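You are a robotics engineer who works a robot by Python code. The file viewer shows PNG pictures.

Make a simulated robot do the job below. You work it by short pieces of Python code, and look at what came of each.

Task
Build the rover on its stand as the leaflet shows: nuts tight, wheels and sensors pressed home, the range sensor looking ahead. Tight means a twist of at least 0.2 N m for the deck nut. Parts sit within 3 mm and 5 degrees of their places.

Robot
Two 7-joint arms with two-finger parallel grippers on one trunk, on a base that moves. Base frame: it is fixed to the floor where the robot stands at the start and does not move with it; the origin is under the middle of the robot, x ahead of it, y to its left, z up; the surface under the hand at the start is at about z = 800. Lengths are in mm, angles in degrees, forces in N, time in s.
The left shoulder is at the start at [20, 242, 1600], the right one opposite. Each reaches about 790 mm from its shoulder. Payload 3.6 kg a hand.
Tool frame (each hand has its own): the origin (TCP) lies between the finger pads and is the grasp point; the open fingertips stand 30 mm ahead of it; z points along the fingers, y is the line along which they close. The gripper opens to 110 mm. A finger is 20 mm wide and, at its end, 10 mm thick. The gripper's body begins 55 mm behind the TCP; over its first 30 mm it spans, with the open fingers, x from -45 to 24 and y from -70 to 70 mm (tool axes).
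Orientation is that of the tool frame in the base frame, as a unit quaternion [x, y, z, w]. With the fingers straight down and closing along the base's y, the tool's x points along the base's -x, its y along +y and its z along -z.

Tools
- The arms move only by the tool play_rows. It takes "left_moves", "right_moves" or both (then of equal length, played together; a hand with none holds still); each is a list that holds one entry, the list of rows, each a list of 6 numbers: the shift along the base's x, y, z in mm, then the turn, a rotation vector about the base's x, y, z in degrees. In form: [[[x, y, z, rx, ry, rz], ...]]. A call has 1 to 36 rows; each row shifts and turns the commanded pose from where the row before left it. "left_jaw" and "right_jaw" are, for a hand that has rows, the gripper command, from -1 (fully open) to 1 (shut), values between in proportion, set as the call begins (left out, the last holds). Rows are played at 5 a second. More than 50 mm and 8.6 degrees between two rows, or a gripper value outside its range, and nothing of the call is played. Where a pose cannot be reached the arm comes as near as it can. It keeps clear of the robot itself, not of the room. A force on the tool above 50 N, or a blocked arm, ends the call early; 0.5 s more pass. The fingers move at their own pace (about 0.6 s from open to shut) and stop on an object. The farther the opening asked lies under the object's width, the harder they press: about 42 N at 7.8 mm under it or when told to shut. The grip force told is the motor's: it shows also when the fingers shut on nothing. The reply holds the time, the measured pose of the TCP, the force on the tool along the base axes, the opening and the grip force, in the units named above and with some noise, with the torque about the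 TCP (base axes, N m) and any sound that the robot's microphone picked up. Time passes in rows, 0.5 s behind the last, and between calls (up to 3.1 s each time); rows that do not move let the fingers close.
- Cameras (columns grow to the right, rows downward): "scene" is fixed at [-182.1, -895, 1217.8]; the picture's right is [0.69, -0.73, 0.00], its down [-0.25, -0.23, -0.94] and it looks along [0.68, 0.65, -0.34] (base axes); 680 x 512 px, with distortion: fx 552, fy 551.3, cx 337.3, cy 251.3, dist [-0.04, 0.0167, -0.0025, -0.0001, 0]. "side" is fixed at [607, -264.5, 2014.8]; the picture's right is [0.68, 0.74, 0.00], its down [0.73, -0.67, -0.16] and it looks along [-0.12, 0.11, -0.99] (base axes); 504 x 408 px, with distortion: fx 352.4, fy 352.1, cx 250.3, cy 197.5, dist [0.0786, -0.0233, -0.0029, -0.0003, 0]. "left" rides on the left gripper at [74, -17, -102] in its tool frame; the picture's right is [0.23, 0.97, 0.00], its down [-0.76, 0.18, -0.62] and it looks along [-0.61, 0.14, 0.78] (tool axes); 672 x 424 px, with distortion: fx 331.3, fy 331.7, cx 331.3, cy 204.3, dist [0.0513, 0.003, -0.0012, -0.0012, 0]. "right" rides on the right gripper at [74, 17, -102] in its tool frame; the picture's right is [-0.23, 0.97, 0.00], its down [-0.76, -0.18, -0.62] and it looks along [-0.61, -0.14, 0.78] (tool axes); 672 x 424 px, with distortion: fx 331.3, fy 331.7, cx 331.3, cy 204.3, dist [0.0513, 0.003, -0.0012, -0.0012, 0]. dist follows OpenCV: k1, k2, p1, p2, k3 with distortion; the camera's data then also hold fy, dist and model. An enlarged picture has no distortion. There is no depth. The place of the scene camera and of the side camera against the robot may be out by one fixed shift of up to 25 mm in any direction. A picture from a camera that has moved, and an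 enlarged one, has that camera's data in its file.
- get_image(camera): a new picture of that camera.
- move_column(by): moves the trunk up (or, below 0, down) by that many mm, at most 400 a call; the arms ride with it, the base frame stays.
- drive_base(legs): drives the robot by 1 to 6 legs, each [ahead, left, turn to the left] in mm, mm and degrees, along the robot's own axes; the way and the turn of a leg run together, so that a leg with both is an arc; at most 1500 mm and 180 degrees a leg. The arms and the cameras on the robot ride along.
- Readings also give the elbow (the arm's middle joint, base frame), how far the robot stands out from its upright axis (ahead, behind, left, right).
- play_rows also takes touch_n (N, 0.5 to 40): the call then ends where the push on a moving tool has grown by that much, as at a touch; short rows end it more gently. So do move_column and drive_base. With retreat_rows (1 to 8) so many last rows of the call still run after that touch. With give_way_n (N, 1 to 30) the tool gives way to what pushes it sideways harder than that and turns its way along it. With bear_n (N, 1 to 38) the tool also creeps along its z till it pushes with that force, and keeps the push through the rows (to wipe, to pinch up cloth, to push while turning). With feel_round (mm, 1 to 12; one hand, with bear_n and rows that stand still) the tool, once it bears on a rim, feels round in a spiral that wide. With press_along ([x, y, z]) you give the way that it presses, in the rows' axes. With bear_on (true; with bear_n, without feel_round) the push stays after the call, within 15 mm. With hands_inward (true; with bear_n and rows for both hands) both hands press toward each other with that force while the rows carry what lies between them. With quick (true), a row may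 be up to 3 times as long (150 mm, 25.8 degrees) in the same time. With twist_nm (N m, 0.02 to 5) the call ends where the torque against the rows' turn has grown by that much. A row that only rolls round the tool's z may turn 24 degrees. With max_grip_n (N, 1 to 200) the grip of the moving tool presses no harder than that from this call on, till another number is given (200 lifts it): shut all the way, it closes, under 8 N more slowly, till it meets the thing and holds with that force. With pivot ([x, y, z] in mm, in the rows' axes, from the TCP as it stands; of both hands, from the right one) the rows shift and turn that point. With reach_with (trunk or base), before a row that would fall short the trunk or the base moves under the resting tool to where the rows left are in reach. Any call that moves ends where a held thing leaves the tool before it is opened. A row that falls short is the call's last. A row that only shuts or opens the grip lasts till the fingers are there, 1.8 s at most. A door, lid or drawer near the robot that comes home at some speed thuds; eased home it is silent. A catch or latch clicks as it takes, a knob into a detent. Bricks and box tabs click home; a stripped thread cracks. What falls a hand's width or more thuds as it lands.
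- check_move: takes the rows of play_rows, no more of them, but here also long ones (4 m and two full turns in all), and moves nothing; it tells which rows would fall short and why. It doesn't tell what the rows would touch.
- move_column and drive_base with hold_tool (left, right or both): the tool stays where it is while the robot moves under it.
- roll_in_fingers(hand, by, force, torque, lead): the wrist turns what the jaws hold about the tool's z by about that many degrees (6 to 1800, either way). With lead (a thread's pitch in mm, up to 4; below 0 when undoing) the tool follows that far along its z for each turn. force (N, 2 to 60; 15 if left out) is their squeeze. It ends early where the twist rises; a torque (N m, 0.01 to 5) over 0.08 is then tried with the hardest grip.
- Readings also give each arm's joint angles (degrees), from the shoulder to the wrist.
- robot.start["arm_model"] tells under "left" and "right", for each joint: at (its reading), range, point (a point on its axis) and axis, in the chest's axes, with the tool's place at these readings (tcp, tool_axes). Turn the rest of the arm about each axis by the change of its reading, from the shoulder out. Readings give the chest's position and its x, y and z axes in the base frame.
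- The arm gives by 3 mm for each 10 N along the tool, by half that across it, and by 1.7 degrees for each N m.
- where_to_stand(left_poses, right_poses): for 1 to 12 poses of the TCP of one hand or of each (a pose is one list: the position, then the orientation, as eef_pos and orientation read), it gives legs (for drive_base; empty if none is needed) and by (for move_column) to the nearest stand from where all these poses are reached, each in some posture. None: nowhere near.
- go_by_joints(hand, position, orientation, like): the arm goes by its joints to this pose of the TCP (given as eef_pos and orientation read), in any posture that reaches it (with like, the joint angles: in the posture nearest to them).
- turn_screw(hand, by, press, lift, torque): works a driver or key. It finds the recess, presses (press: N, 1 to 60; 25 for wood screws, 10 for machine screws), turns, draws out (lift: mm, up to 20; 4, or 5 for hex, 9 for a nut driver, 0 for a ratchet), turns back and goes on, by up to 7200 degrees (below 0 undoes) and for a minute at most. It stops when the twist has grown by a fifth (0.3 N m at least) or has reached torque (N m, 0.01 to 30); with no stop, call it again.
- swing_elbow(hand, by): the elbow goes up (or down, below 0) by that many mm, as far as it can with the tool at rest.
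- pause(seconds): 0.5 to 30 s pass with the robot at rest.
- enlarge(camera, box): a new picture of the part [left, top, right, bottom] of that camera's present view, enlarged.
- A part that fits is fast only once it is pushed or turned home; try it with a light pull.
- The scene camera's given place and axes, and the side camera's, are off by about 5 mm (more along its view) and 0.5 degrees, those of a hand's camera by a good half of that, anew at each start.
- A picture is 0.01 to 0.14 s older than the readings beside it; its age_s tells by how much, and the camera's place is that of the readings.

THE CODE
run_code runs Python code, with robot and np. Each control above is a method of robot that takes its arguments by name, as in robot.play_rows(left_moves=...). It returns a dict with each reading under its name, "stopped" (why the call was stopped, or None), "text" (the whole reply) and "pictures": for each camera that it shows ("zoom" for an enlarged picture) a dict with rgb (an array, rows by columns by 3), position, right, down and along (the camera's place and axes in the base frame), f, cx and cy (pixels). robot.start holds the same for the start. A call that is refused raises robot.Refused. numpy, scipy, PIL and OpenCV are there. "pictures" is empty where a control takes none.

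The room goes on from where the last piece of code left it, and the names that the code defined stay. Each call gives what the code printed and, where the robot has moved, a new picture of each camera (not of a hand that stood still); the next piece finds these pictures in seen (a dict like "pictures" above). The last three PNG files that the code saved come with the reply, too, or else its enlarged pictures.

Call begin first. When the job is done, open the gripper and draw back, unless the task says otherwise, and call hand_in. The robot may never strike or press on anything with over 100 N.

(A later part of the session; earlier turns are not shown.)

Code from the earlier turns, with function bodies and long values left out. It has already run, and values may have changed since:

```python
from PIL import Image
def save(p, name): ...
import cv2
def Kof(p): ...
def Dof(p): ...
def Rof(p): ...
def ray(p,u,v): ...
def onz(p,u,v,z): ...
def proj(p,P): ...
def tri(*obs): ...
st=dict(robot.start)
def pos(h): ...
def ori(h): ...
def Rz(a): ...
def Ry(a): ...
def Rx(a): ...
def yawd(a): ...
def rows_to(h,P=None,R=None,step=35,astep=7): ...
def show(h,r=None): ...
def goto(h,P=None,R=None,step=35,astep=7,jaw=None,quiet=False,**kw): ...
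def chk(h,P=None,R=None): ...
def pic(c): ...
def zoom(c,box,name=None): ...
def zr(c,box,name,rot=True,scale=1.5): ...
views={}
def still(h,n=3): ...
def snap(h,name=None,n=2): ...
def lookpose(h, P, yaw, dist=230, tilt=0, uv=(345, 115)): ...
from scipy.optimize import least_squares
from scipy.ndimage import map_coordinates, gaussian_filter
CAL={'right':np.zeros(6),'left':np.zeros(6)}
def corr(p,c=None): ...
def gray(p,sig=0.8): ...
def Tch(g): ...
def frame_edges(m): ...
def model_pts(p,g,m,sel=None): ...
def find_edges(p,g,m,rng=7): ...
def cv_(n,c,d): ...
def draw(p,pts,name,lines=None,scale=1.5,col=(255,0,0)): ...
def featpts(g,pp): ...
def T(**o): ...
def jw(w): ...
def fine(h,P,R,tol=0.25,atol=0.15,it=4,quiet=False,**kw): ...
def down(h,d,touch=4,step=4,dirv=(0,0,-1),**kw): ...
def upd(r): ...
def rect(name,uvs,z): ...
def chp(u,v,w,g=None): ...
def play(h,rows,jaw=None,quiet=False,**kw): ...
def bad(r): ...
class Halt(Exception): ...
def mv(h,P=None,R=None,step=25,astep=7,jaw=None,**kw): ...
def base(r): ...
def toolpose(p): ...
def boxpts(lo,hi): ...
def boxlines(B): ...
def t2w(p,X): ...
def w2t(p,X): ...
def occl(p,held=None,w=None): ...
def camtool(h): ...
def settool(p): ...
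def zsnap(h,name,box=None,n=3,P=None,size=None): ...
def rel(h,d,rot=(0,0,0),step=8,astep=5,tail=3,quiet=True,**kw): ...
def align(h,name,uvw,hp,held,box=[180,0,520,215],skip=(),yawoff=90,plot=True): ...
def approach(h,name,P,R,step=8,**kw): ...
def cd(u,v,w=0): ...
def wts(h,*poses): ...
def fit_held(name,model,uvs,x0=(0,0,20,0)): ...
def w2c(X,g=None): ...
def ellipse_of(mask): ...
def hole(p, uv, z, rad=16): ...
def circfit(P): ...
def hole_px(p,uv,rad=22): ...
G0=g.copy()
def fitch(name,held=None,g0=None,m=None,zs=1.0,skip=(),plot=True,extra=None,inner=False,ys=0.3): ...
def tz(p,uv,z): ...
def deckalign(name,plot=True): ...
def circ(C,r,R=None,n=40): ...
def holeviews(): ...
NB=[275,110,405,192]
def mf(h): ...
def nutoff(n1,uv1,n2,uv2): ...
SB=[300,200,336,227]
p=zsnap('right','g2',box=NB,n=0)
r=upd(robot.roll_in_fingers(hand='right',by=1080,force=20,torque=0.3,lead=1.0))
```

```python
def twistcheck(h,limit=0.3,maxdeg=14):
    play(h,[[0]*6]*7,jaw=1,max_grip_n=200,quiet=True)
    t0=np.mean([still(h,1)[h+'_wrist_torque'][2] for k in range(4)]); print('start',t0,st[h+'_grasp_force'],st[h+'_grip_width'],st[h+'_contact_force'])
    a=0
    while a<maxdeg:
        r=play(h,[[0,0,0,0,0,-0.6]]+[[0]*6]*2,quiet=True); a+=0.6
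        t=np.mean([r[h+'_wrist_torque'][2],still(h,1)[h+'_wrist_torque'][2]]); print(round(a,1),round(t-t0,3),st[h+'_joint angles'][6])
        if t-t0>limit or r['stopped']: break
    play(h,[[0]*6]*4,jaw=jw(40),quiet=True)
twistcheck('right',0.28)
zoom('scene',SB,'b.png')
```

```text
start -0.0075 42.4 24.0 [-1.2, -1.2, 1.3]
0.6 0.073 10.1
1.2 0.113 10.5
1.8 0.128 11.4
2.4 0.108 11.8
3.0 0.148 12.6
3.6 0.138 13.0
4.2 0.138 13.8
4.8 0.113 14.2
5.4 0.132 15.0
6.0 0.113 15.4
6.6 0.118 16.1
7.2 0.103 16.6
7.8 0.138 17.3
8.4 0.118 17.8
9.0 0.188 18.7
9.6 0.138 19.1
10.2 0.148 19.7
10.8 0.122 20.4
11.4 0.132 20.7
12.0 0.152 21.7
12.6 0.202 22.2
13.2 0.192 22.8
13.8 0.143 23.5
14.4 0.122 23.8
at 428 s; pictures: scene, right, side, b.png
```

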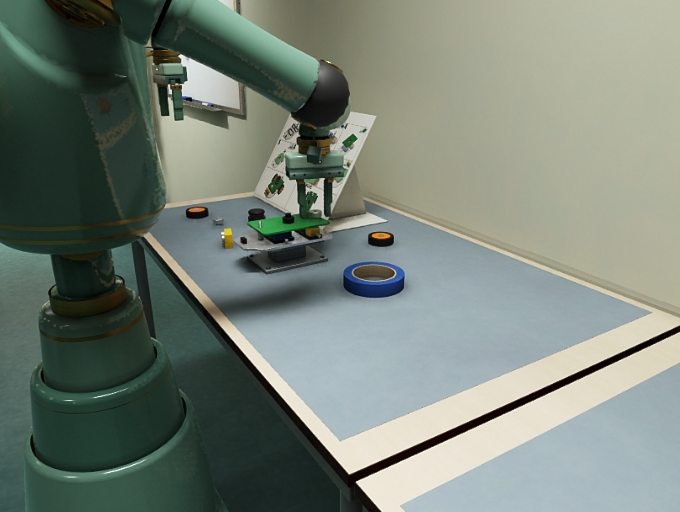

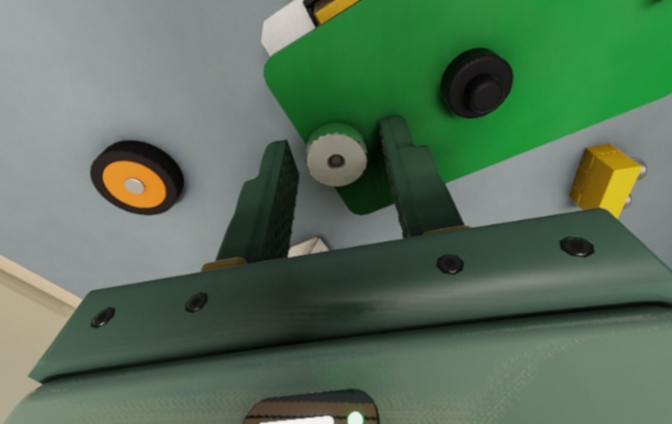

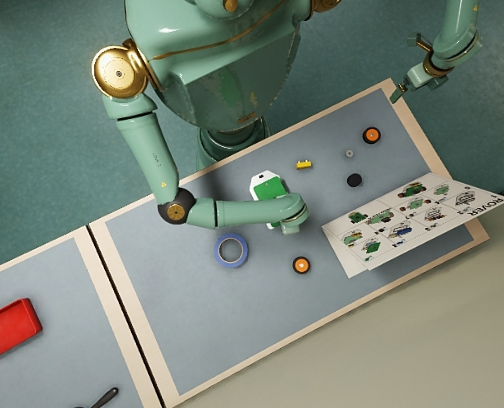

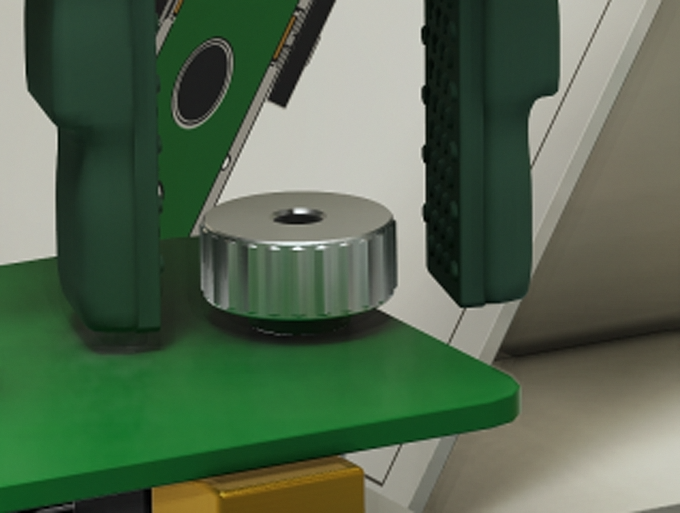

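```python
def tighten(h,limit=0.28,maxdeg=60,step=2.0,release=True):
    play(h,[[0]*6]*7,jaw=1,max_grip_n=200,quiet=True)
    t0=np.mean([still(h,1)[h+'_wrist_torque'][2] for k in range(4)]); print('start',t0,st[h+'_grasp_force'],st[h+'_grip_width'],st[h+'_contact_force'])
    zoom(h,NB,'a.png'); a=0
    while a<maxdeg:
        r=play(h,[[0,0,0,0,0,-step/2]]*2+[[0]*6]*1,quiet=True); a+=step
        t1=r[h+'_wrist_torque'][2]; t=np.mean([still(h,1)[h+'_wrist_torque'][2] for k in range(2)]); print(round(a,1),t1,round(t,3),st[h+'_contact_force'])
        if t>limit or r['stopped']: break
    zoom(h,NB,'b.png')
    if release: play(h,[[0]*6]*4,jaw=jw(40),quiet=True)
tighten('right',0.27,50,2.5)
zoom('scene',SB,'c.png')
```

```text
start 0.005 42.2 24.2 [-0.9, -1.3, 1.8]
2.5 0.27 0.145 [-0.4, 0.3, 3.7]
5.0 0.32 0.135 [1.5, 1.1, -0.1]
7.5 0.31 0.13 [1.5, -1.2, 1.8]
10.0 0.33 0.185 [1.4, -0.2, 0.3]
12.5 0.3 0.12 [1.0, -2.6, -0.6]
15.0 0.28 0.155 [1.0, -1.9, 0.3]
17.5 0.29 0.16 [2.2, -2.3, -0.8]
20.0 0.38 0.185 [-1.2, 0.0, 0.8]
22.5 0.33 0.19 [-1.5, -0.6, 1.0]
25.0 0.33 0.17 [-0.4, -0.4, 0.7]
27.5 0.4 0.225 [-0.5, -0.9, 1.4]
30.0 0.31 0.15 [0.9, 1.1, 0.5]
32.5 0.32 0.22 [-3.2, 2.0, 1.2]
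35.0 0.38 0.23 [-1.6, 2.1, 0.2]
37.5 0.29 0.21 [1.4, 2.2, 1.8]
40.0 0.38 0.24 [-1.0, -0.4, 0.7]
42.5 0.41 0.215 [0.2, 0.4, 0.5]
45.0 0.32 0.155 [1.0, -2.5, 2.0]
47.5 0.34 0.195 [-0.9, -1.3, 1.4]
50.0 0.29 0.175 [-0.3, 0.4, 1.6]
at 459 s; pictures: scene, right, side, a.png, b.png, c.png
```

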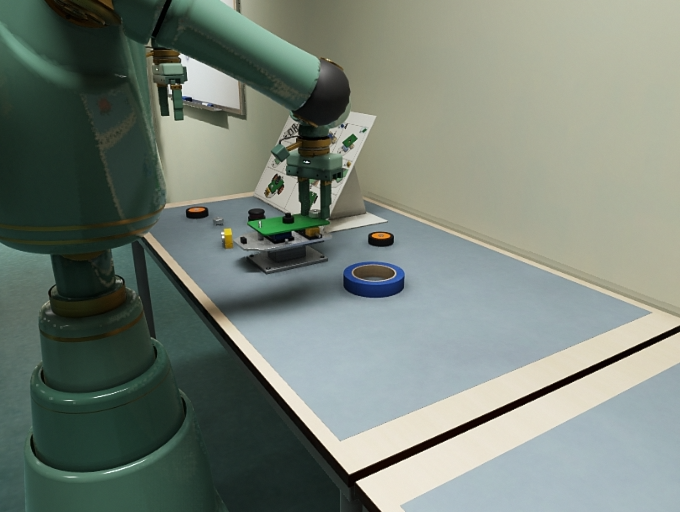

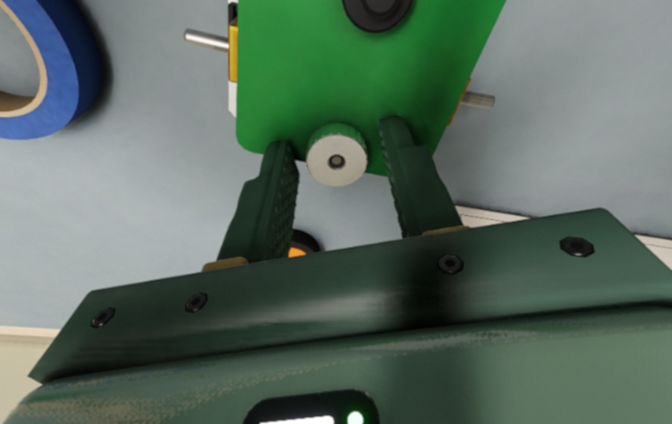

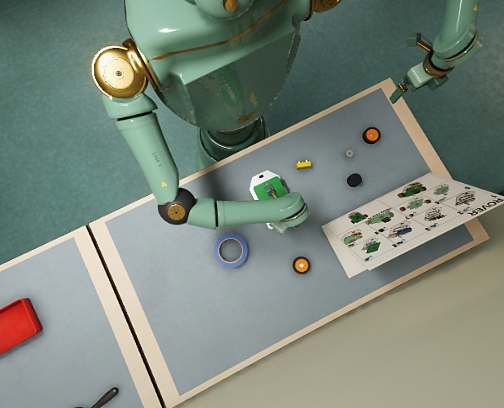

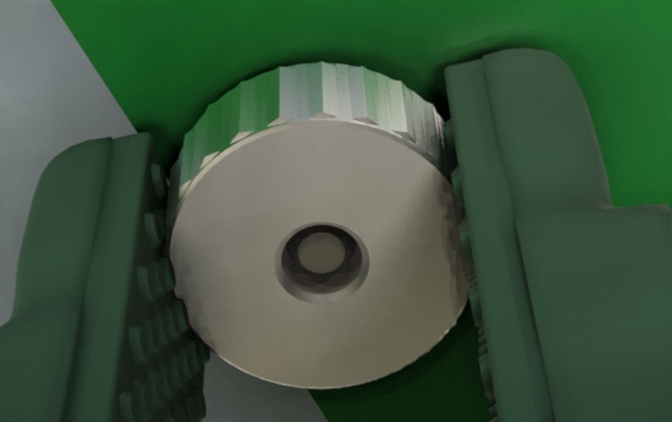

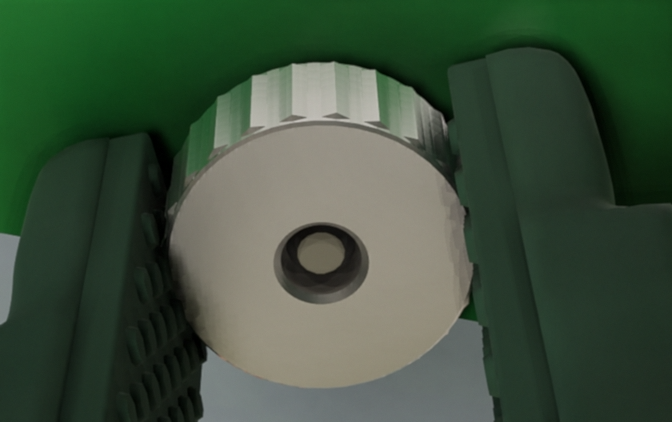

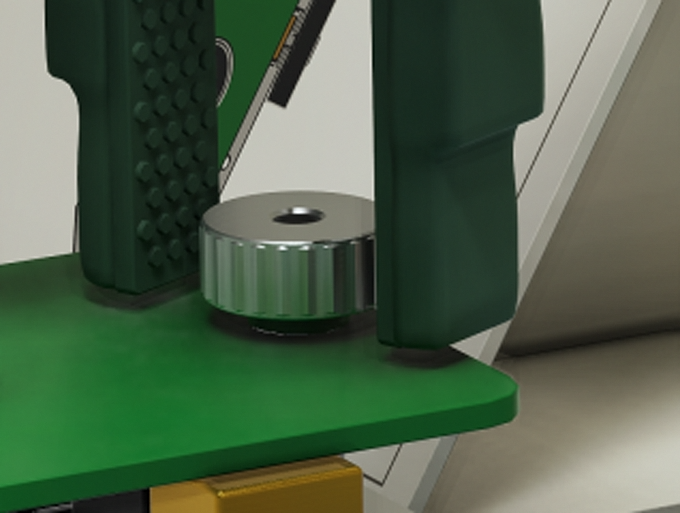

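```python
def knurl(h,ztop=16.8,uvc=(321.5,262)):
    # angle of the nut's teeth, in the tool frame, from the silhouette of its lower rim and its flank shading
    p=corr(zsnap(h,'kn',box=NB if h=='right' else NBL,n=0)); C=tz(p,uvc,ztop); G=gray(p,0.7)
    a=np.radians(np.arange(-40,40,0.25)); prof=[]
    for z in np.arange(2.5,9,0.5):
        P=np.c_[C[0]+13.2*np.cos(a),C[1]+13.2*np.sin(a),0*a+ztop+z]; uv=proj(p,t2w(p,P)); prof.append(map_coordinates(G,uv[:,::-1].T,order=1))
    v=np.abs(np.gradient(np.mean(prof,0)))**2; return p,np.degrees(np.angle((v*np.exp(24j*a)).sum()))/24
play('right',[[0]*6]*7,jaw=1,max_grip_n=200,quiet=True)
ims=[]
p,k=knurl('right'); print('knurl',k); ims.append(p['rgb'][40:160,150:500])
for rep in range(3):
    r=play('right',[[0,0,0,0,0,-1]]*5,quiet=True); out=[(r['t'],r['right_wrist_torque'][2])]
    for i in range(8 if rep==0 else 2):
        r=still('right',1); out.append((r['t'],r['right_wrist_torque'][2]))
    print(out)
    p,k=knurl('right'); print('knurl',k); ims.append(p['rgb'][40:160,150:500])
Image.fromarray(np.vstack(ims)).resize((700,960)).save('a.png')
```

```text
knurl 2.549839911524057
[(461.5, 0.28), (461.8, 0.2), (462.1, 0.16), (462.4, 0.12), (462.7, 0.17), (463.0, 0.15), (463.3, 0.13), (463.6, 0.1), (463.9, 0.12)]
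knurl -1.5690928102309432
[(465.7, 0.13), (466.0, 0.08), (466.3, 0.11)]
knurl -5.519892471678919
[(467.6, 0.1), (467.8, -0.02), (468.1, 0.01)]
knurl 4.541498151985077
at 468 s; pictures: scene, right, side, kn.png, a.png
```

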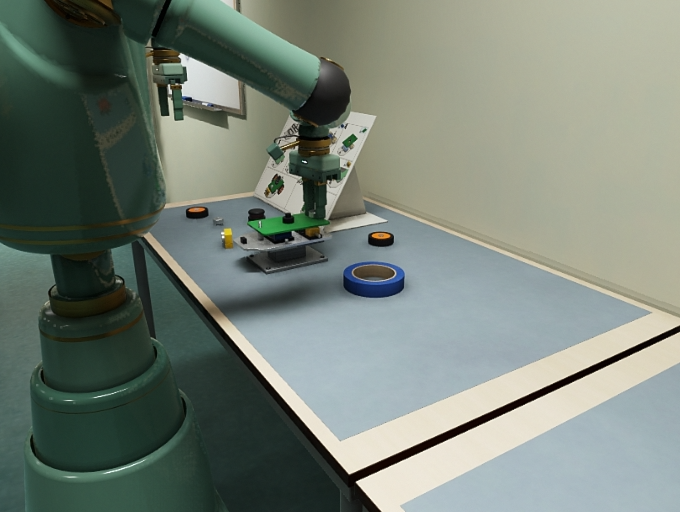

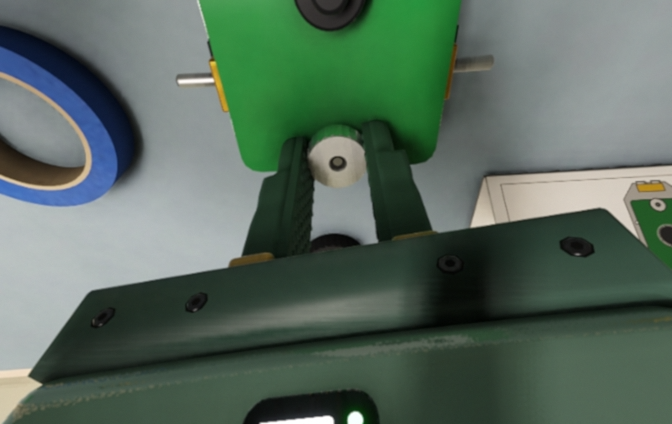

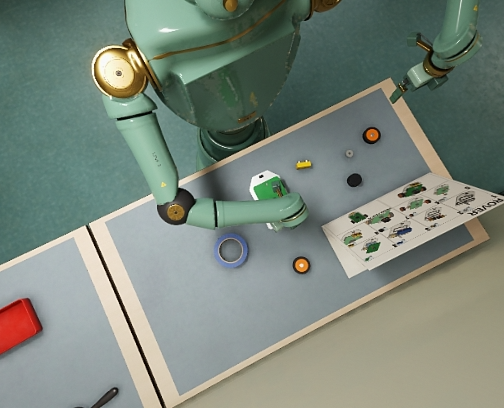

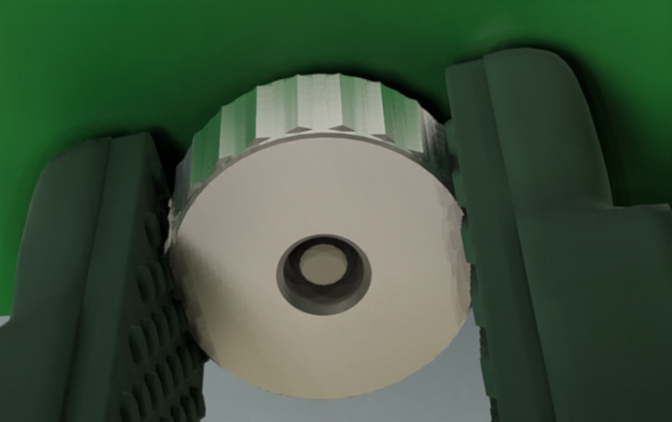

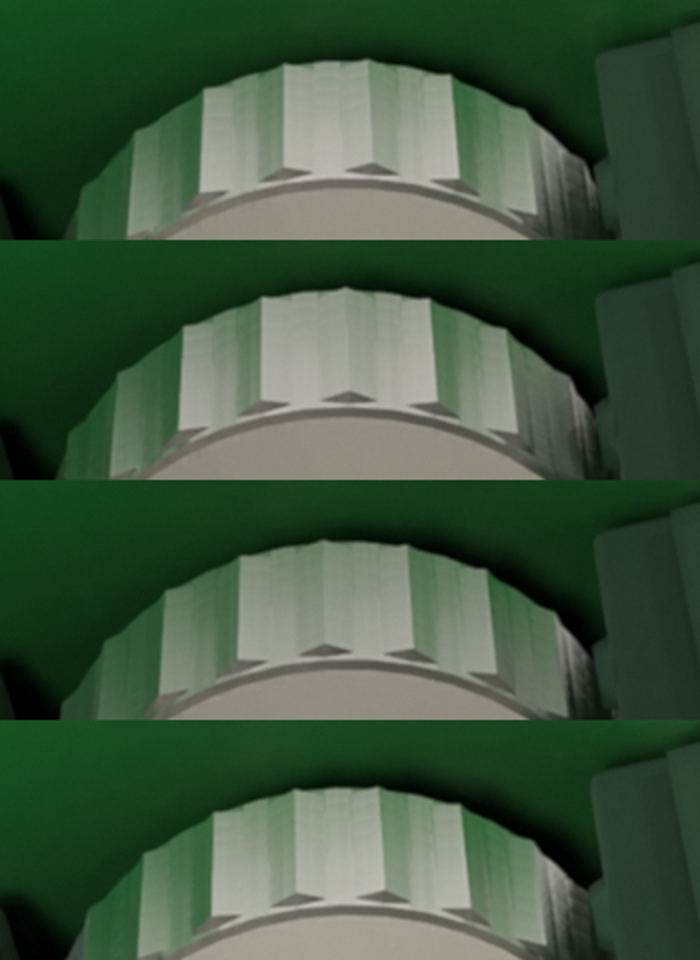

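```python
play('right',[[0]*6]*4,jaw=jw(42),quiet=True)
rel('right',[0,0,70],step=12)
P,R=lookpose('right',chp(0,0,27),74,230,0); mv('right',P,R,jaw=-1); zsnap('right','dr0',box=[150,0,540,246])
mv('right',[450,-400,1020],yawd(0),step=35)
Dc=chp(0,0,27)
mv('left',[520,100,1030],yawd(-16),step=35)
for i,(yaw,tilt,d) in enumerate([(-16,0,240),(-60,15,240),(-106,0,230)]):
    P,R=lookpose('left',Dc,yaw,d,tilt,uv=(325,115)); print(P)
    mv('left',P,R); zsnap('left',f'dl{i}',box=[130,0,520,246]); show('left')
print(st['text'])
```

```text
[498.48 -87.27 999.5 ]
left t 483.9 pos [497.1 -87.7 998.8] ypr [-16.32  -0.03  -0.23] F [0.0, -0.1, 0.3] T [0.03, -0.01, 0.02] w 109.9 g 0.0 stop: None
[492.41 -49.44 990.34]
left t 486.9 pos [493.6 -48.1 989.4] ypr [-59.89 -15.04  -0.09] F [-0.1, -0.8, 0.5] T [0.02, -0.01, -0.03] w 109.9 g 0.1 stop: None
[522.34 -77.07 990.33]
left t 489.5 pos [522.8 -78.  989.6] ypr [-106.1    -0.32    0.05] F [-0.2, 0.2, 0.4] T [0.02, 0.02, -0.02] w 109.9 g 0.0 stop: None
t: 489.5
left_eef_pos: [522.8, -78.0, 989.6]
left_orientation: [0.799, 0.601, -0.002, 0.002]
left_contact_force: [-0.2, 0.2, 0.4]
left_mean force: [0.08, 0.07, 0.0]
left_wrist_torque: [0.02, 0.02, -0.02]
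left_grip_width: 109.9
left_grasp_force: 0.0
left_joint angles: [52.9, 6.7, -65.3, 96.4, 102.4, -138.6, 35.4]
left_elbow: [492.3, 199.0, 1108.5]
right_eef_pos: [448.7, -398.8, 1020.7]
right_orientation: [-0.003, 1.0, 0.0, 0.001]
right_contact_force: [-0.5, -0.4, 0.7]
right_mean force: [-0.04, -0.23, 0.03]
right_wrist_torque: [-0.05, 0.01, 0.02]
right_grip_width: 110.3
right_grasp_force: 0.0
right_joint angles: [67.8, 67.7, -75.8, 112.8, 108.7, -101.8, 60.9]
right_elbow: [187.7, -517.0, 1242.6]
left joints allow a turn about the tool's z of: [210.0, -140.0]
trunk travel left (down, up): [-416.0, 347.0]
robot x, y, heading: [151.9, 35.6, -14.9]
stands out: [459.0, 302.0, 313.0, 590.0]
chest position: [171.5, 25.9, 1302.4]
chest axes: [[0.9641, -0.2576, -0.0644], [0.2581, 0.9661, 0.0002], [0.0622, -0.0168, 0.9979]]
at 490 s; pictures: scene, right, left, side, dl0.png, dl1.png, dl2.png
```

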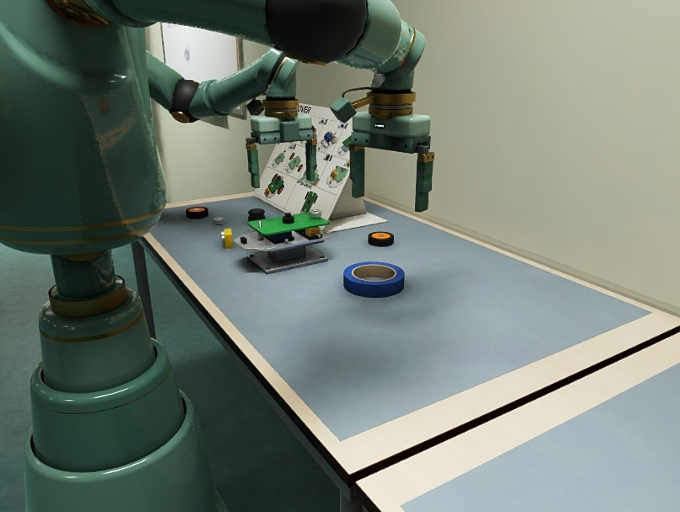

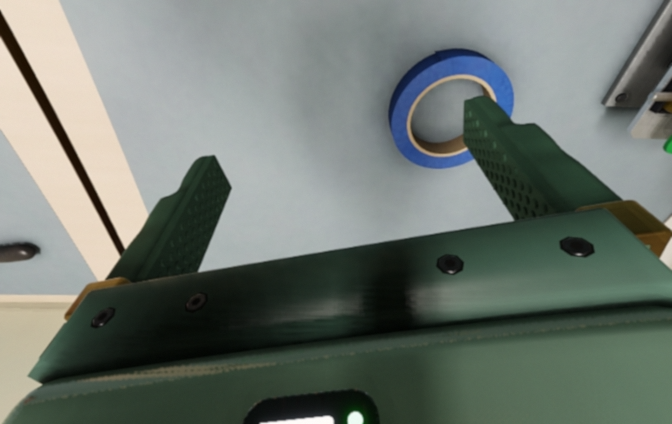

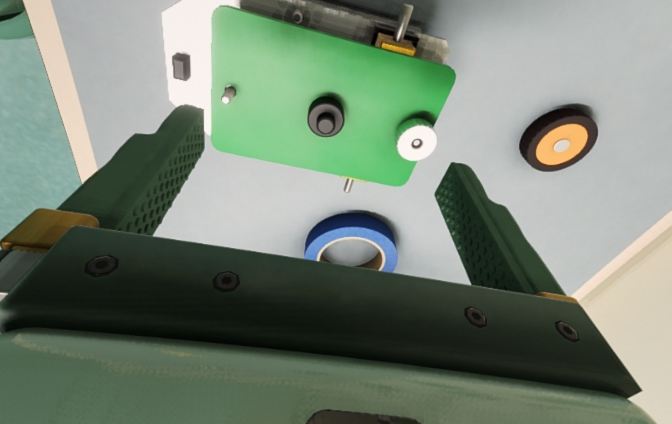

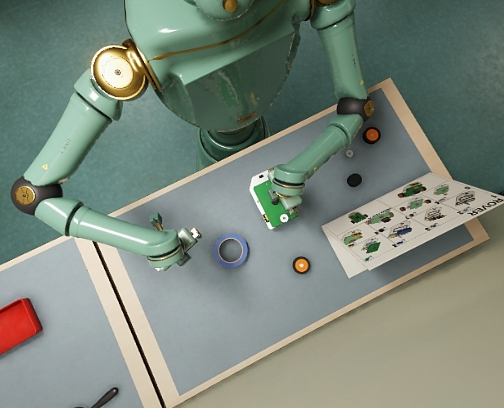

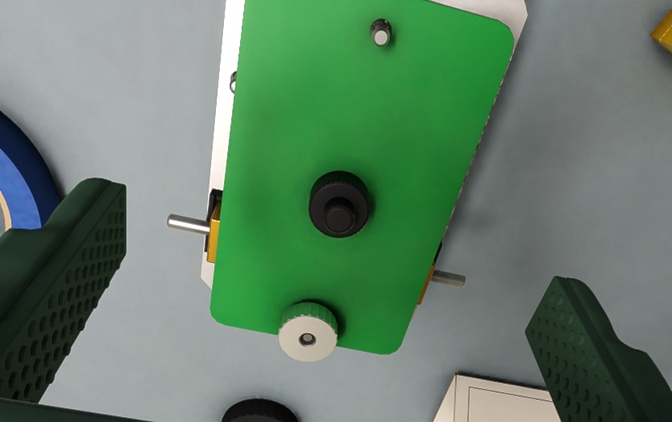

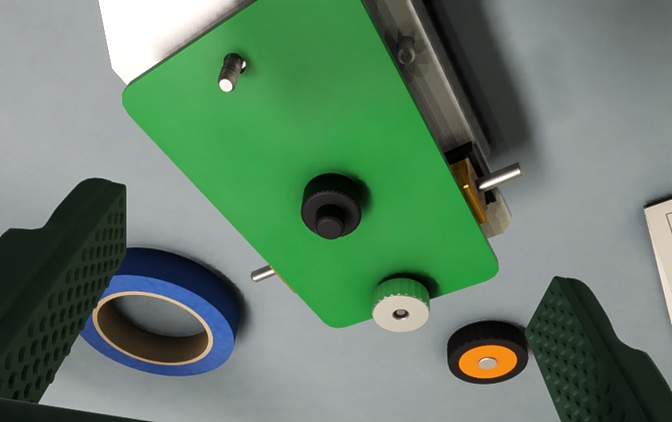

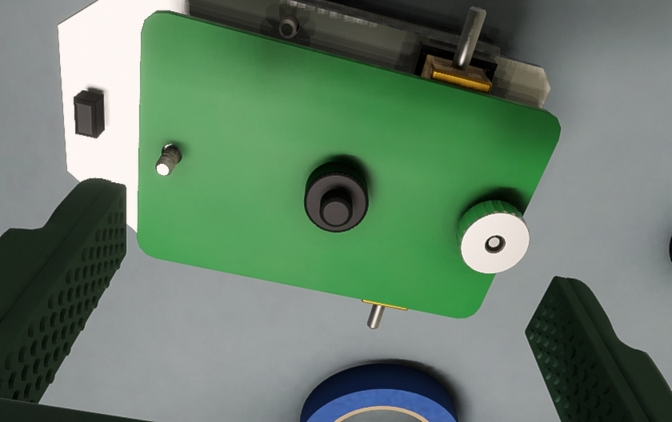

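```python
for i,(yaw,tilt,d) in enumerate([(-150,-8,260),(-200,0,225),(30,12,250),(74,0,230)]):
    P,R=lookpose('left',Dc,yaw,d,tilt,uv=(325,115))
    if yaw==30: mv('left',pos('left'),yawd(-85))
    mv('left',P,R); zsnap('left',f'dl{i+3}',box=[130,0,520,246]); show('left')
def green(p):
    if 'G_' not in p:
        I=p['rgb'].astype(float); p['G_']=gaussian_filter((I[...,1]-np.maximum(I[...,0],I[...,2]))/(I[...,1]+15)*200,0.7)
    return p['G_']
NE=11
def deck_edges(p,g,ab,sel=None):
    o,R=Tch(g); cam=R.T@(np.array(p['position'])-o); P=[];S_=[];N=[]
    for i,(nu,nv) in enumerate([(1,0),(-1,0),(0,1),(0,-1)]):
        a,b=ab[:2]; L=(b if nu else a)-12; s_=np.linspace(-L,L,NE)
        pts=np.array([[nu*a+(0 if nu else k),nv*b+(0 if nv else k),0] for k in s_]); n=np.array([nu,nv,0.])
        vis=(cam-pts[NE//2])@n>0 if sel is None else sel[i]; S_.append(vis); pts[:,2]=-3 if vis else 0
        P.append(pts@R.T+o); N.append(R@n)
    return np.vstack(P),S_,N
def find_deck(p,g,ab,rng,M=None):
    P,sel,N=deck_edges(p,g,ab); uv=proj(p,P); G=green(p); out=[]
    for i in range(4):
        u=uv[NE*i:NE*i+NE]; d=u[-1]-u[0]; d/=np.linalg.norm(d); nn=np.array([-d[1],d[0]])
        if (proj(p,P[NE*i+NE//2]+N[i])[0]-u[NE//2])@nn<0: nn=-nn
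        for j in range(NE):
            ss=np.arange(-rng,rng+.01,.25); xy=u[j]+ss[:,None]*nn
            if xy.min()<3 or xy[:,0].max()>G.shape[1]-4 or xy[:,1].max()>G.shape[0]-4: continue
            if M is not None and M[int(u[j][1]),int(u[j][0])]: continue
            v=np.mean([map_coordinates(G,(xy+k*d)[:,::-1].T,order=1) for k in(-2,-1,0,1,2)],0); gr=-np.gradient(v,.25); k=gr.argmax()
            if 2<k<len(ss)-3 and gr[k]>12 and v[0]>50 and v[-1]<25:
                a,b,c=gr[k-1:k+2]; out.append((NE*i+j,u[j]+(ss[k]+.125*(a-c)/(a-2*b+c-1e-9))*nn,nn))
    return sel,np.array([x[0] for x in out]),np.array([x[1] for x in out]),np.array([x[2] for x in out])
views['dr0']['G_']=green(views['dr0'])
p=corr(views['dr0']); GD=np.array([G0[0],G0[1],881.4,G0[3]]); ab=np.array([72.,45.])
for rng in (14,6,4):
    sel,idx,uv,nn=find_deck(p,GD,ab,rng)
    s=least_squares(lambda x:((proj(p,deck_edges(p,[x[0],x[1],881.4,x[2]],x[3:],sel)[0][idx])-uv)*nn).sum(1),[GD[0],GD[1],GD[3],*ab],loss='soft_l1')
    GD[[0,1,3]]=s.x[:3]; ab=s.x[3:]; print(GD,ab,len(idx),s.fun.std())
```

```text
left t 492.2 pos [ 521.9  -85.6 1019.2] ypr [-149.88    8.15    0.17] F [-0.7, 0.3, -0.5] T [-0.01, 0.01, 0.03] w 109.9 g 0.1 stop: None
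left t 495.0 pos [531.1 -98.3 985.7] ypr [160.08  -0.02  -0.11] F [-0.5, 0.2, -0.5] T [0.01, 0.01, 0.01] w 109.9 g 0.1 stop: None
left t 503.6 pos [ 476.7 -115.5 1000.3] ypr [ 29.91 -11.73   0.31] F [-0.5, -0.2, 0.3] T [0.0, 0.01, -0.01] w 109.9 g 0.0 stop: None
left t 506.2 pos [ 512.2 -109.1  988.6] ypr [73.9  -0.3  -0.37] F [-0.3, -0.4, -0.6] T [-0.01, -0.02, 0.0] w 109.9 g 0.1 stop: None
[517.95 -93.75 881.4  -16.7 ] [73.52 45.43] 35 0.18981977047810503
[517.92 -93.74 881.4  -16.7 ] [73.53 45.42] 35 0.1986168366530763
[517.92 -93.74 881.4  -16.7 ] [73.52 45.42] 35 0.21924291214798808
at 506 s; pictures: scene, left, side, dl4.png, dl5.png, dl6.png
```

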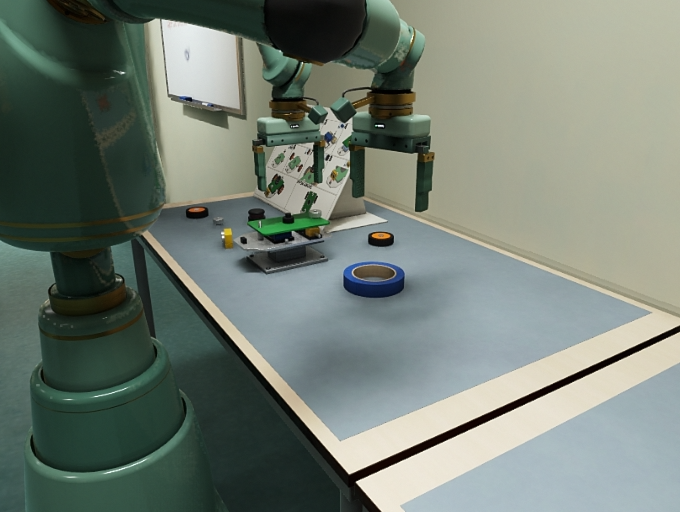

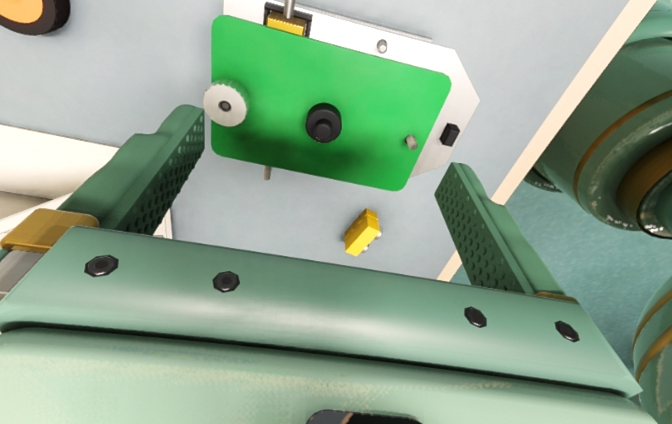

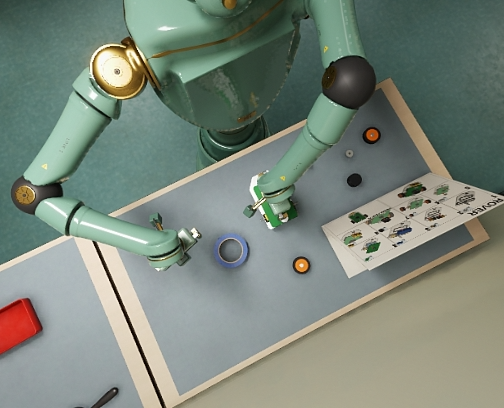

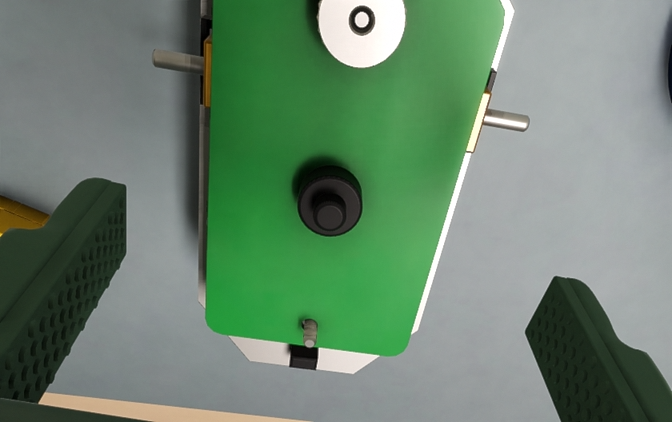

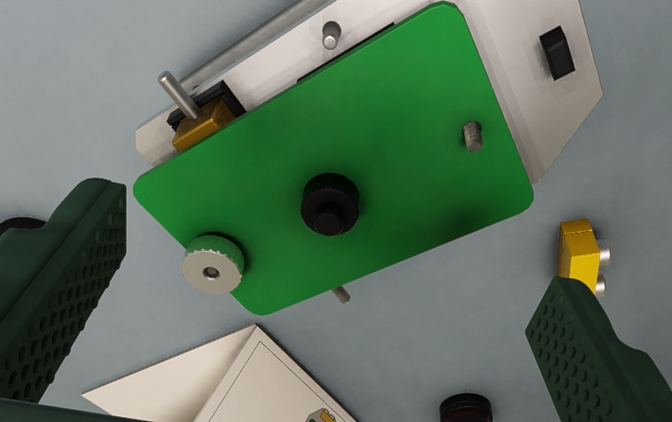

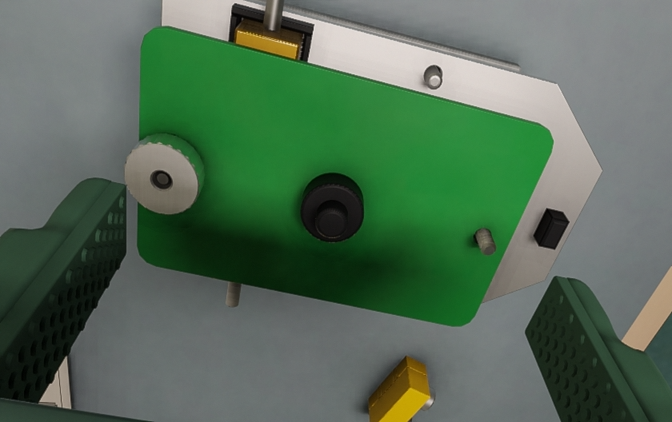

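```python
ln=[f'dl{i}' for i in range(7)]
for n in ln: green(views[n])
c=np.zeros(6); dvl={n:np.zeros(6) for n in ln}; g=GD.copy(); bias=0.2
for rng in (18,10,5,3):
    meas={n:find_deck(cv_(n,c,dvl[n]),g,[73+bias,45+bias],rng) for n in ln}
    def res(x):
        c,g=x[:6],x[6:10]; out=[x[:3]/3,x[3:6]/.3,[(g[2]-881.4)/0.3,(g[3]-GD[3])/0.15,(x[10]-0.2)/0.2]]
        for i,n in enumerate(ln):
            d=x[11+6*i:17+6*i]; p=cv_(n,c,d); sel,idx,uv,nn=meas[n]
            out+= [((proj(p,deck_edges(p,g,[73+x[10],45+x[10]],sel)[0][idx])-uv)*nn).sum(1)/0.6,d[:3]/0.6,d[3:]/0.12]
        return np.concatenate(out)
    s=least_squares(res,np.r_[c,g,bias,np.ravel([dvl[n] for n in ln])],loss='soft_l1',x_scale='jac',max_nfev=30)
    x=s.x; c,g,bias=x[:6],x[6:10],x[10]; dvl={n:x[11+6*i:17+6*i] for i,n in enumerate(ln)}
    print(c,g,round(bias,2),s.fun.std().round(2),[len(meas[n][1]) for n in ln])
print(np.sqrt(np.diag(np.linalg.inv(s.jac.T@s.jac)))[:11]); 
for n in ln: print(dvl[n])
CAL['left']=c.copy(); GD=g.copy(); AB=[73+bias,45+bias]
Pn=np.array([561,220,812.])
mv('left',[520,100,1000],yawd(20),step=30,jaw=jw(70))
P,R=lookpose('left',Pn,-16,190,0,uv=(325,125)); mv('left',P+[0,0,40],R); mv('left',P,R); zsnap('left','n0',P=Pn,size=130); show('left')
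```

```text
[ 1.02 -2.73 -2.66 -0.3   0.04  0.17] [518.35 -91.95 881.41 -16.68] 1.04 3.69 [30, 38, 37, 38, 31, 40, 36]
[ 1.11 -2.85 -2.53 -0.32  0.01  0.18] [518.27 -91.86 881.41 -16.67] 1.0 1.15 [29, 36, 39, 38, 31, 39, 40]
[ 1.05 -2.83 -2.45 -0.31  0.02  0.18] [518.27 -91.84 881.41 -16.68] 0.98 0.75 [30, 35, 39, 39, 31, 40, 40]
[ 1.03 -2.85 -2.47 -0.31  0.02  0.18] [518.27 -91.84 881.41 -16.68] 0.98 0.75 [30, 34, 39, 39, 31, 40, 41]
[0.54 0.54 0.59 0.11 0.13 0.12 0.35 0.34 0.3  0.14 0.1 ]
[ 0.34 -0.17  0.61  0.    0.05  0.03]
[-0.57 -0.27 -0.3   0.06  0.02 -0.01]
[ 0.23  0.12 -0.94 -0.01  0.01  0.08]
[ 0.15  0.32  0.21 -0.02  0.01  0.02]
[-0.03 -0.16  0.63 -0.01  0.04 -0.03]
[ 0.22  0.82  0.05 -0.02 -0.02  0.01]
[-0.5  -0.54 -0.57 -0.03 -0.15 -0.07]
left t 511.5 pos [555.9 220.8 880.8] ypr [-15.52  -0.08   0.24] F [0.7, 0.6, 0.2] T [0.0, 0.01, 0.02] w 69.7 g 0.1 stop: None
at 512 s; pictures: scene, left, side, n0.png
```

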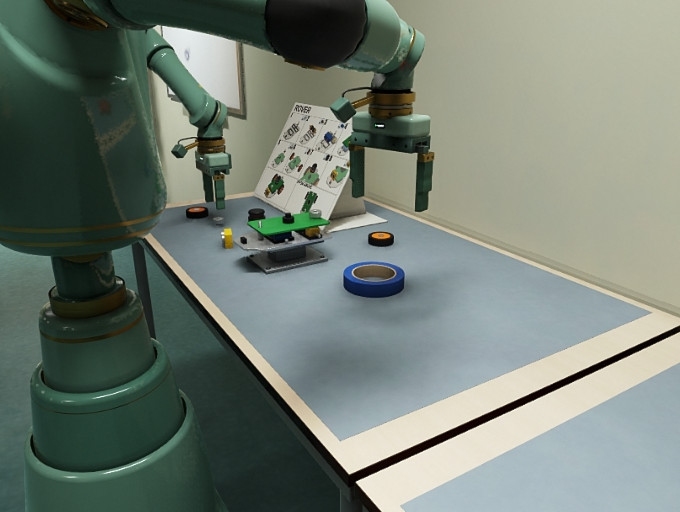

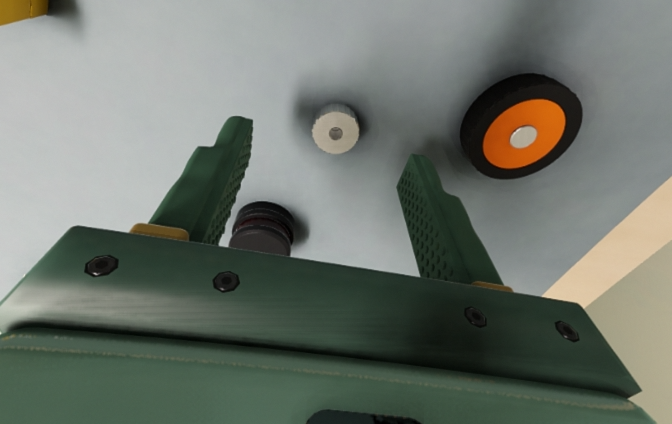

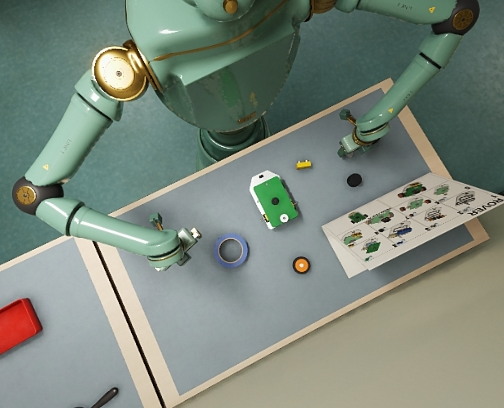

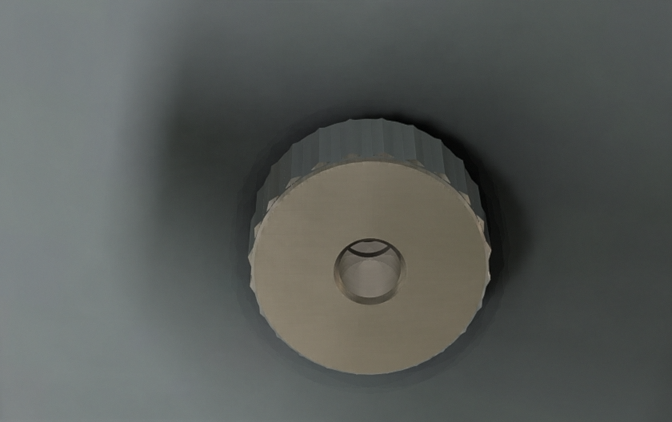

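```python
p=corr(views['n0']); Cn=onz(p,370,272,814.8); print(Cn,np.linalg.norm(onz(p,253,265,814.8)-onz(p,487,267,814.8)))
approach('left','n0',[Cn[0],Cn[1],860],yawd(-16),jaw=jw(44))
rel('left',[0,0,-22],step=5,touch_n=4,tail=0)
r=down('left',12,touch=3,step=1)
NBL=[260,110,390,192]
p=zsnap('left','g1',box=NBL,n=2); print(p['tcp'])
```

```text
[564.68 224.97 814.8 ] 25.608839317573022
left t 516.6 pos [563.7 227.6 830.3] ypr [-15.98  -0.03  -0.23] F [-1.0, 0.4, 0.8] T [0.06, 0.02, 0.03] w 44.0 g 0.3 stop: stopped in row 8 (left hand): the force on the tool changed by as much as was asked; the commanded pose now lies on the row's line, as far along as the tool got
   | left joints allow a turn about the tool's z of: [250.0, -90.0]
   | stopped in row 8 (left hand): the force on the tool changed by as much as was asked; the commanded pose now lies on the row's line, as far along as the tool got
[564.89 225.8  831.94]
at 517 s; pictures: scene, left, side, g1.png
```

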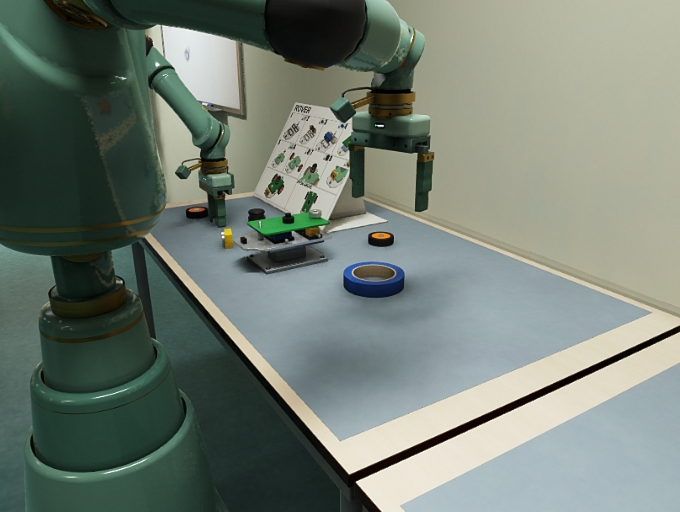

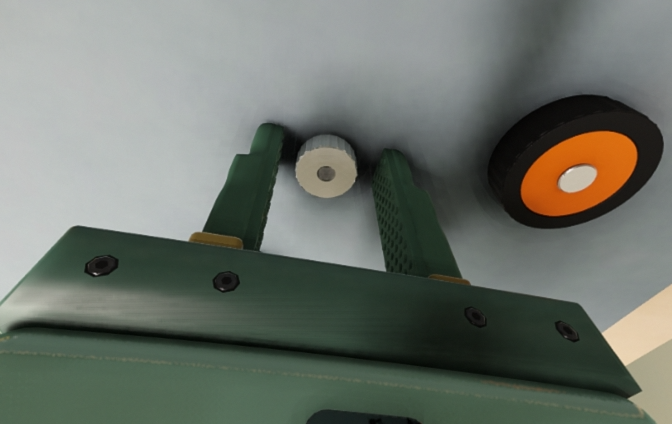

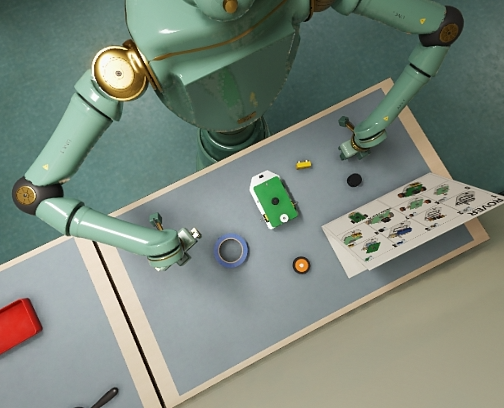

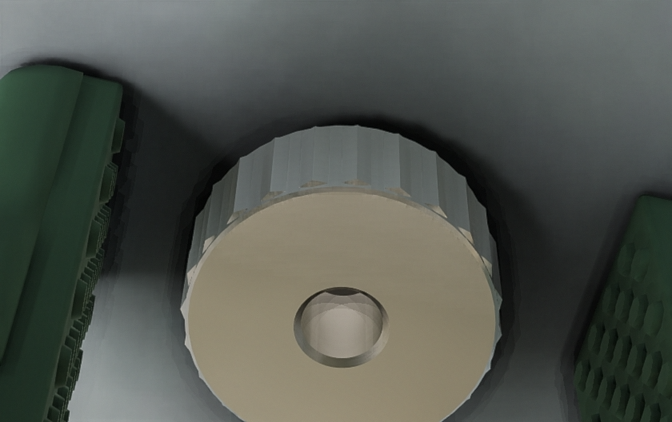

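```python
p=corr(views['g1']); X=tz(p,(341.5,327.5),15.5); print(X, np.linalg.norm(tz(p,(188,322),15.5)-tz(p,(496,322),15.5)))
d=p['R'].apply([X[0],X[1],0]); rel('left',d+[0,0,2.0],tail=3)
NBL=[260,125,390,207]
play('left',[[0]*6]*6,jaw=1,max_grip_n=30)
p=zsnap('left','g2',box=NBL,n=0); print(p['tcp'])
rel('left',[0,0,140],step=20)
GC=np.array([GD[0],GD[1],G0[2],-16.4])
Rl=yawd(-106)
mv('left',chp(-62,-14,115,GC),Rl,step=25); still('left',2)
mv('left',chp(-62,-14,39.5+32+12,GC),Rl,step=8)
p=zsnap('left','s1',box=[260,70,400,158]); show('left')
p=zsnap('left','s2',box=[230,0,670,278],n=0)
```

```text
[ 1.48 -1.09 15.5 ] 25.151759060716287
left t 520.0 pos [563.4 226.5 831.5] ypr [-15.98   0.08  -0.24] F [-0.9, 0.3, 1.1] T [0.03, 0.05, -0.01] w 24.7 g 27.2 stop: None
   | left joints allow a turn about the tool's z of: [250.0, -90.0]
[563.2  224.51 833.69]
left t 527.9 pos [453.5 -87.3 937.2] ypr [-106.1    -0.11   -0.23] F [0.5, 0.3, -0.1] T [0.0, 0.01, 0.02] w 24.7 g 27.8 stop: None
at 528 s; pictures: scene, left, side, g2.png, s1.png, s2.png
```

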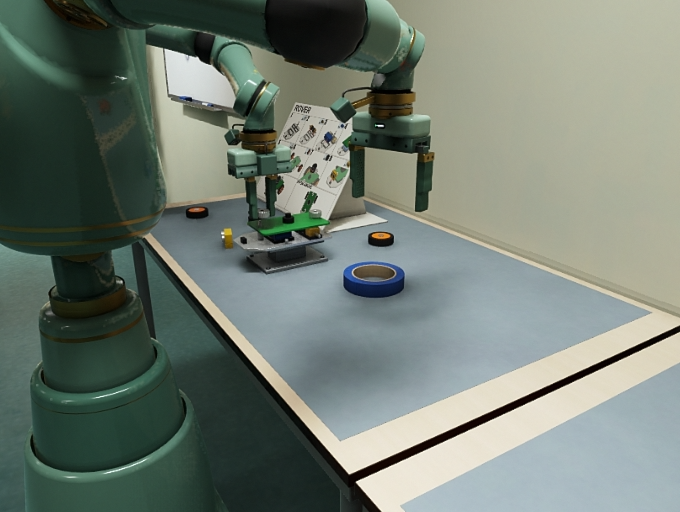

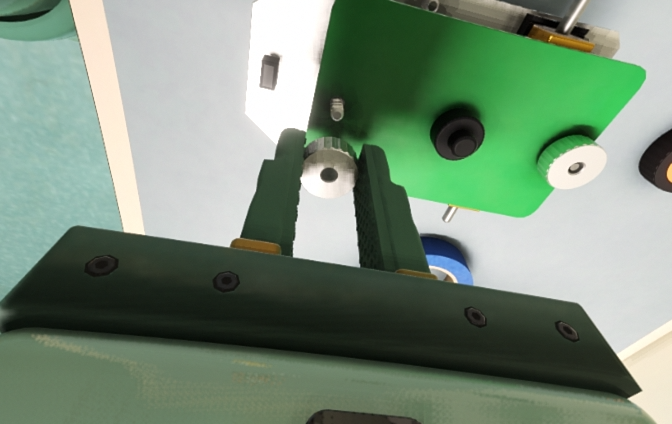

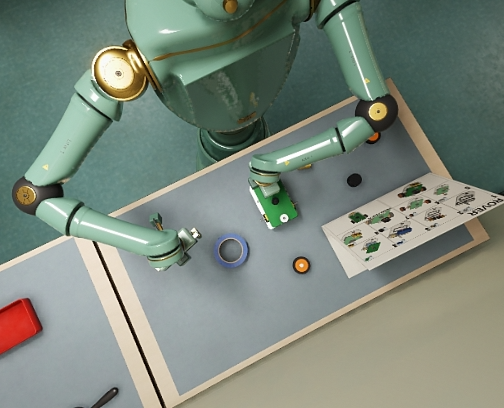

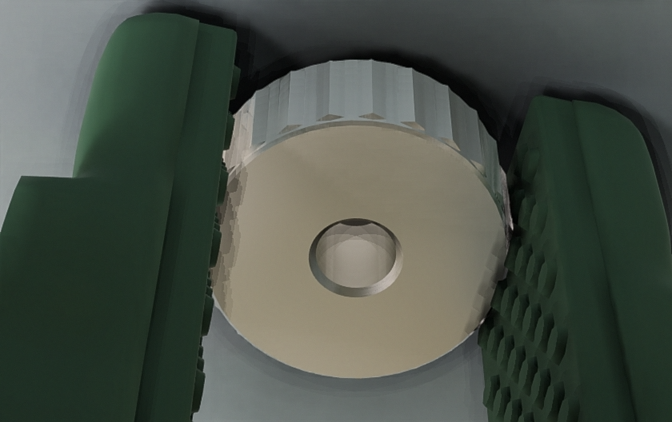

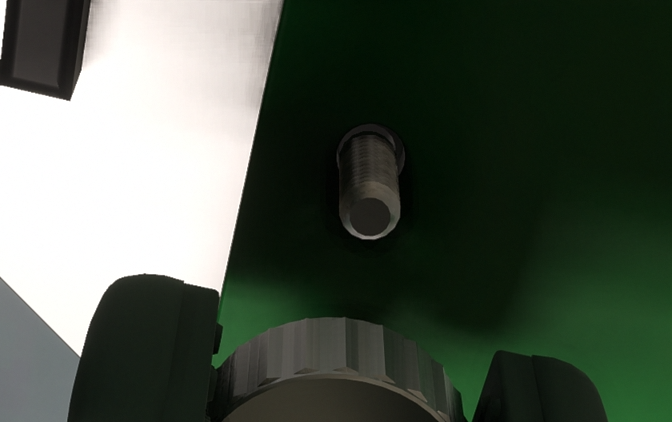

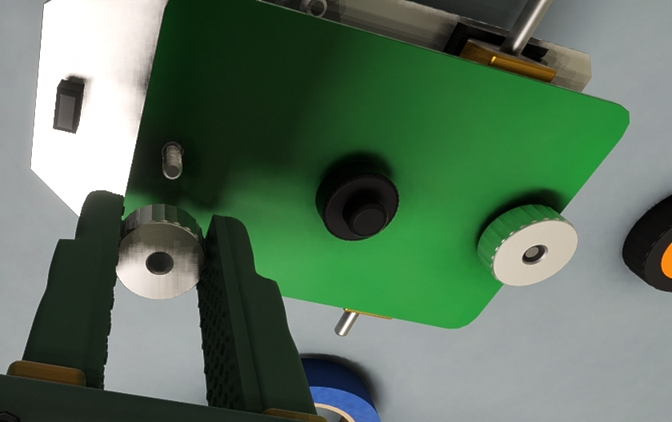

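```python
p=corr(views['g2'])
for z in (16,17.5,19): print(tz(p,(355.5,257.5),z))
def fitdeck(name,held=None,plot=False,zs=0.7):
    green(views[name]); p=corr(views[name]); g=GD.copy(); M=occl(p,held)
    for rng in (12,6,3):
        sel,idx,uv,nn=find_deck(p,g,AB,rng,M)
        s=least_squares(lambda x:np.r_[((proj(p,deck_edges(p,x,AB,sel)[0][idx])-uv)*nn).sum(1)/0.5,(x[2]-GD[2])/zs,(x[3]-GD[3])/0.3,(x[:2]-GD[:2])/2],g,loss='soft_l1'); g=s.x
    print('deck',g,'d',g-GD,'n',len(idx),np.bincount(idx//NE,minlength=4),'rms',s.fun.std().round(2))
    if plot: draw(p,deck_edges(p,g,AB,sel)[0][idx],name+'o.png')
    return g
g=fitdeck('s2',boxpts((-15,-15,15),(15,15,33)))
p1=corr(views['s1']); Sf=onz(p1,370,216,g[2]+12.4); print(Sf,w2t(p1,Sf), w2c(Sf,g))
SC={'right':[(103,318),(196,302),(450,264),(577,246)],'left':[(101,265),(226,281),(476,317),(568,331)]}
for h in SC:
    P=pic(h)['rgb']; ims=[cv2.resize(P[v-20:v+20,u-24:u+24],None,fx=5,fy=5,interpolation=cv2.INTER_CUBIC) for u,v in SC[h]]
    Image.fromarray(np.clip(np.hstack(ims).astype(float)*1.8,0,255).astype(np.uint8)).save(h+'_sc.png')
```

```text
[ 0.71  0.24 16.  ]
[-0.27  0.45 17.5 ]
[-1.25  0.67 19.  ]
deck [518.22 -91.89 880.85 -16.55] d [-0.05 -0.05 -0.56  0.13] n 25 [6 5 9 5] rms 0.9
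[458.43 -74.95 893.25] [15.05  0.89 45.3 ] [-62.14  -0.79  12.4 ]
at 528 s; pictures: right_sc.png, left_sc.png
```

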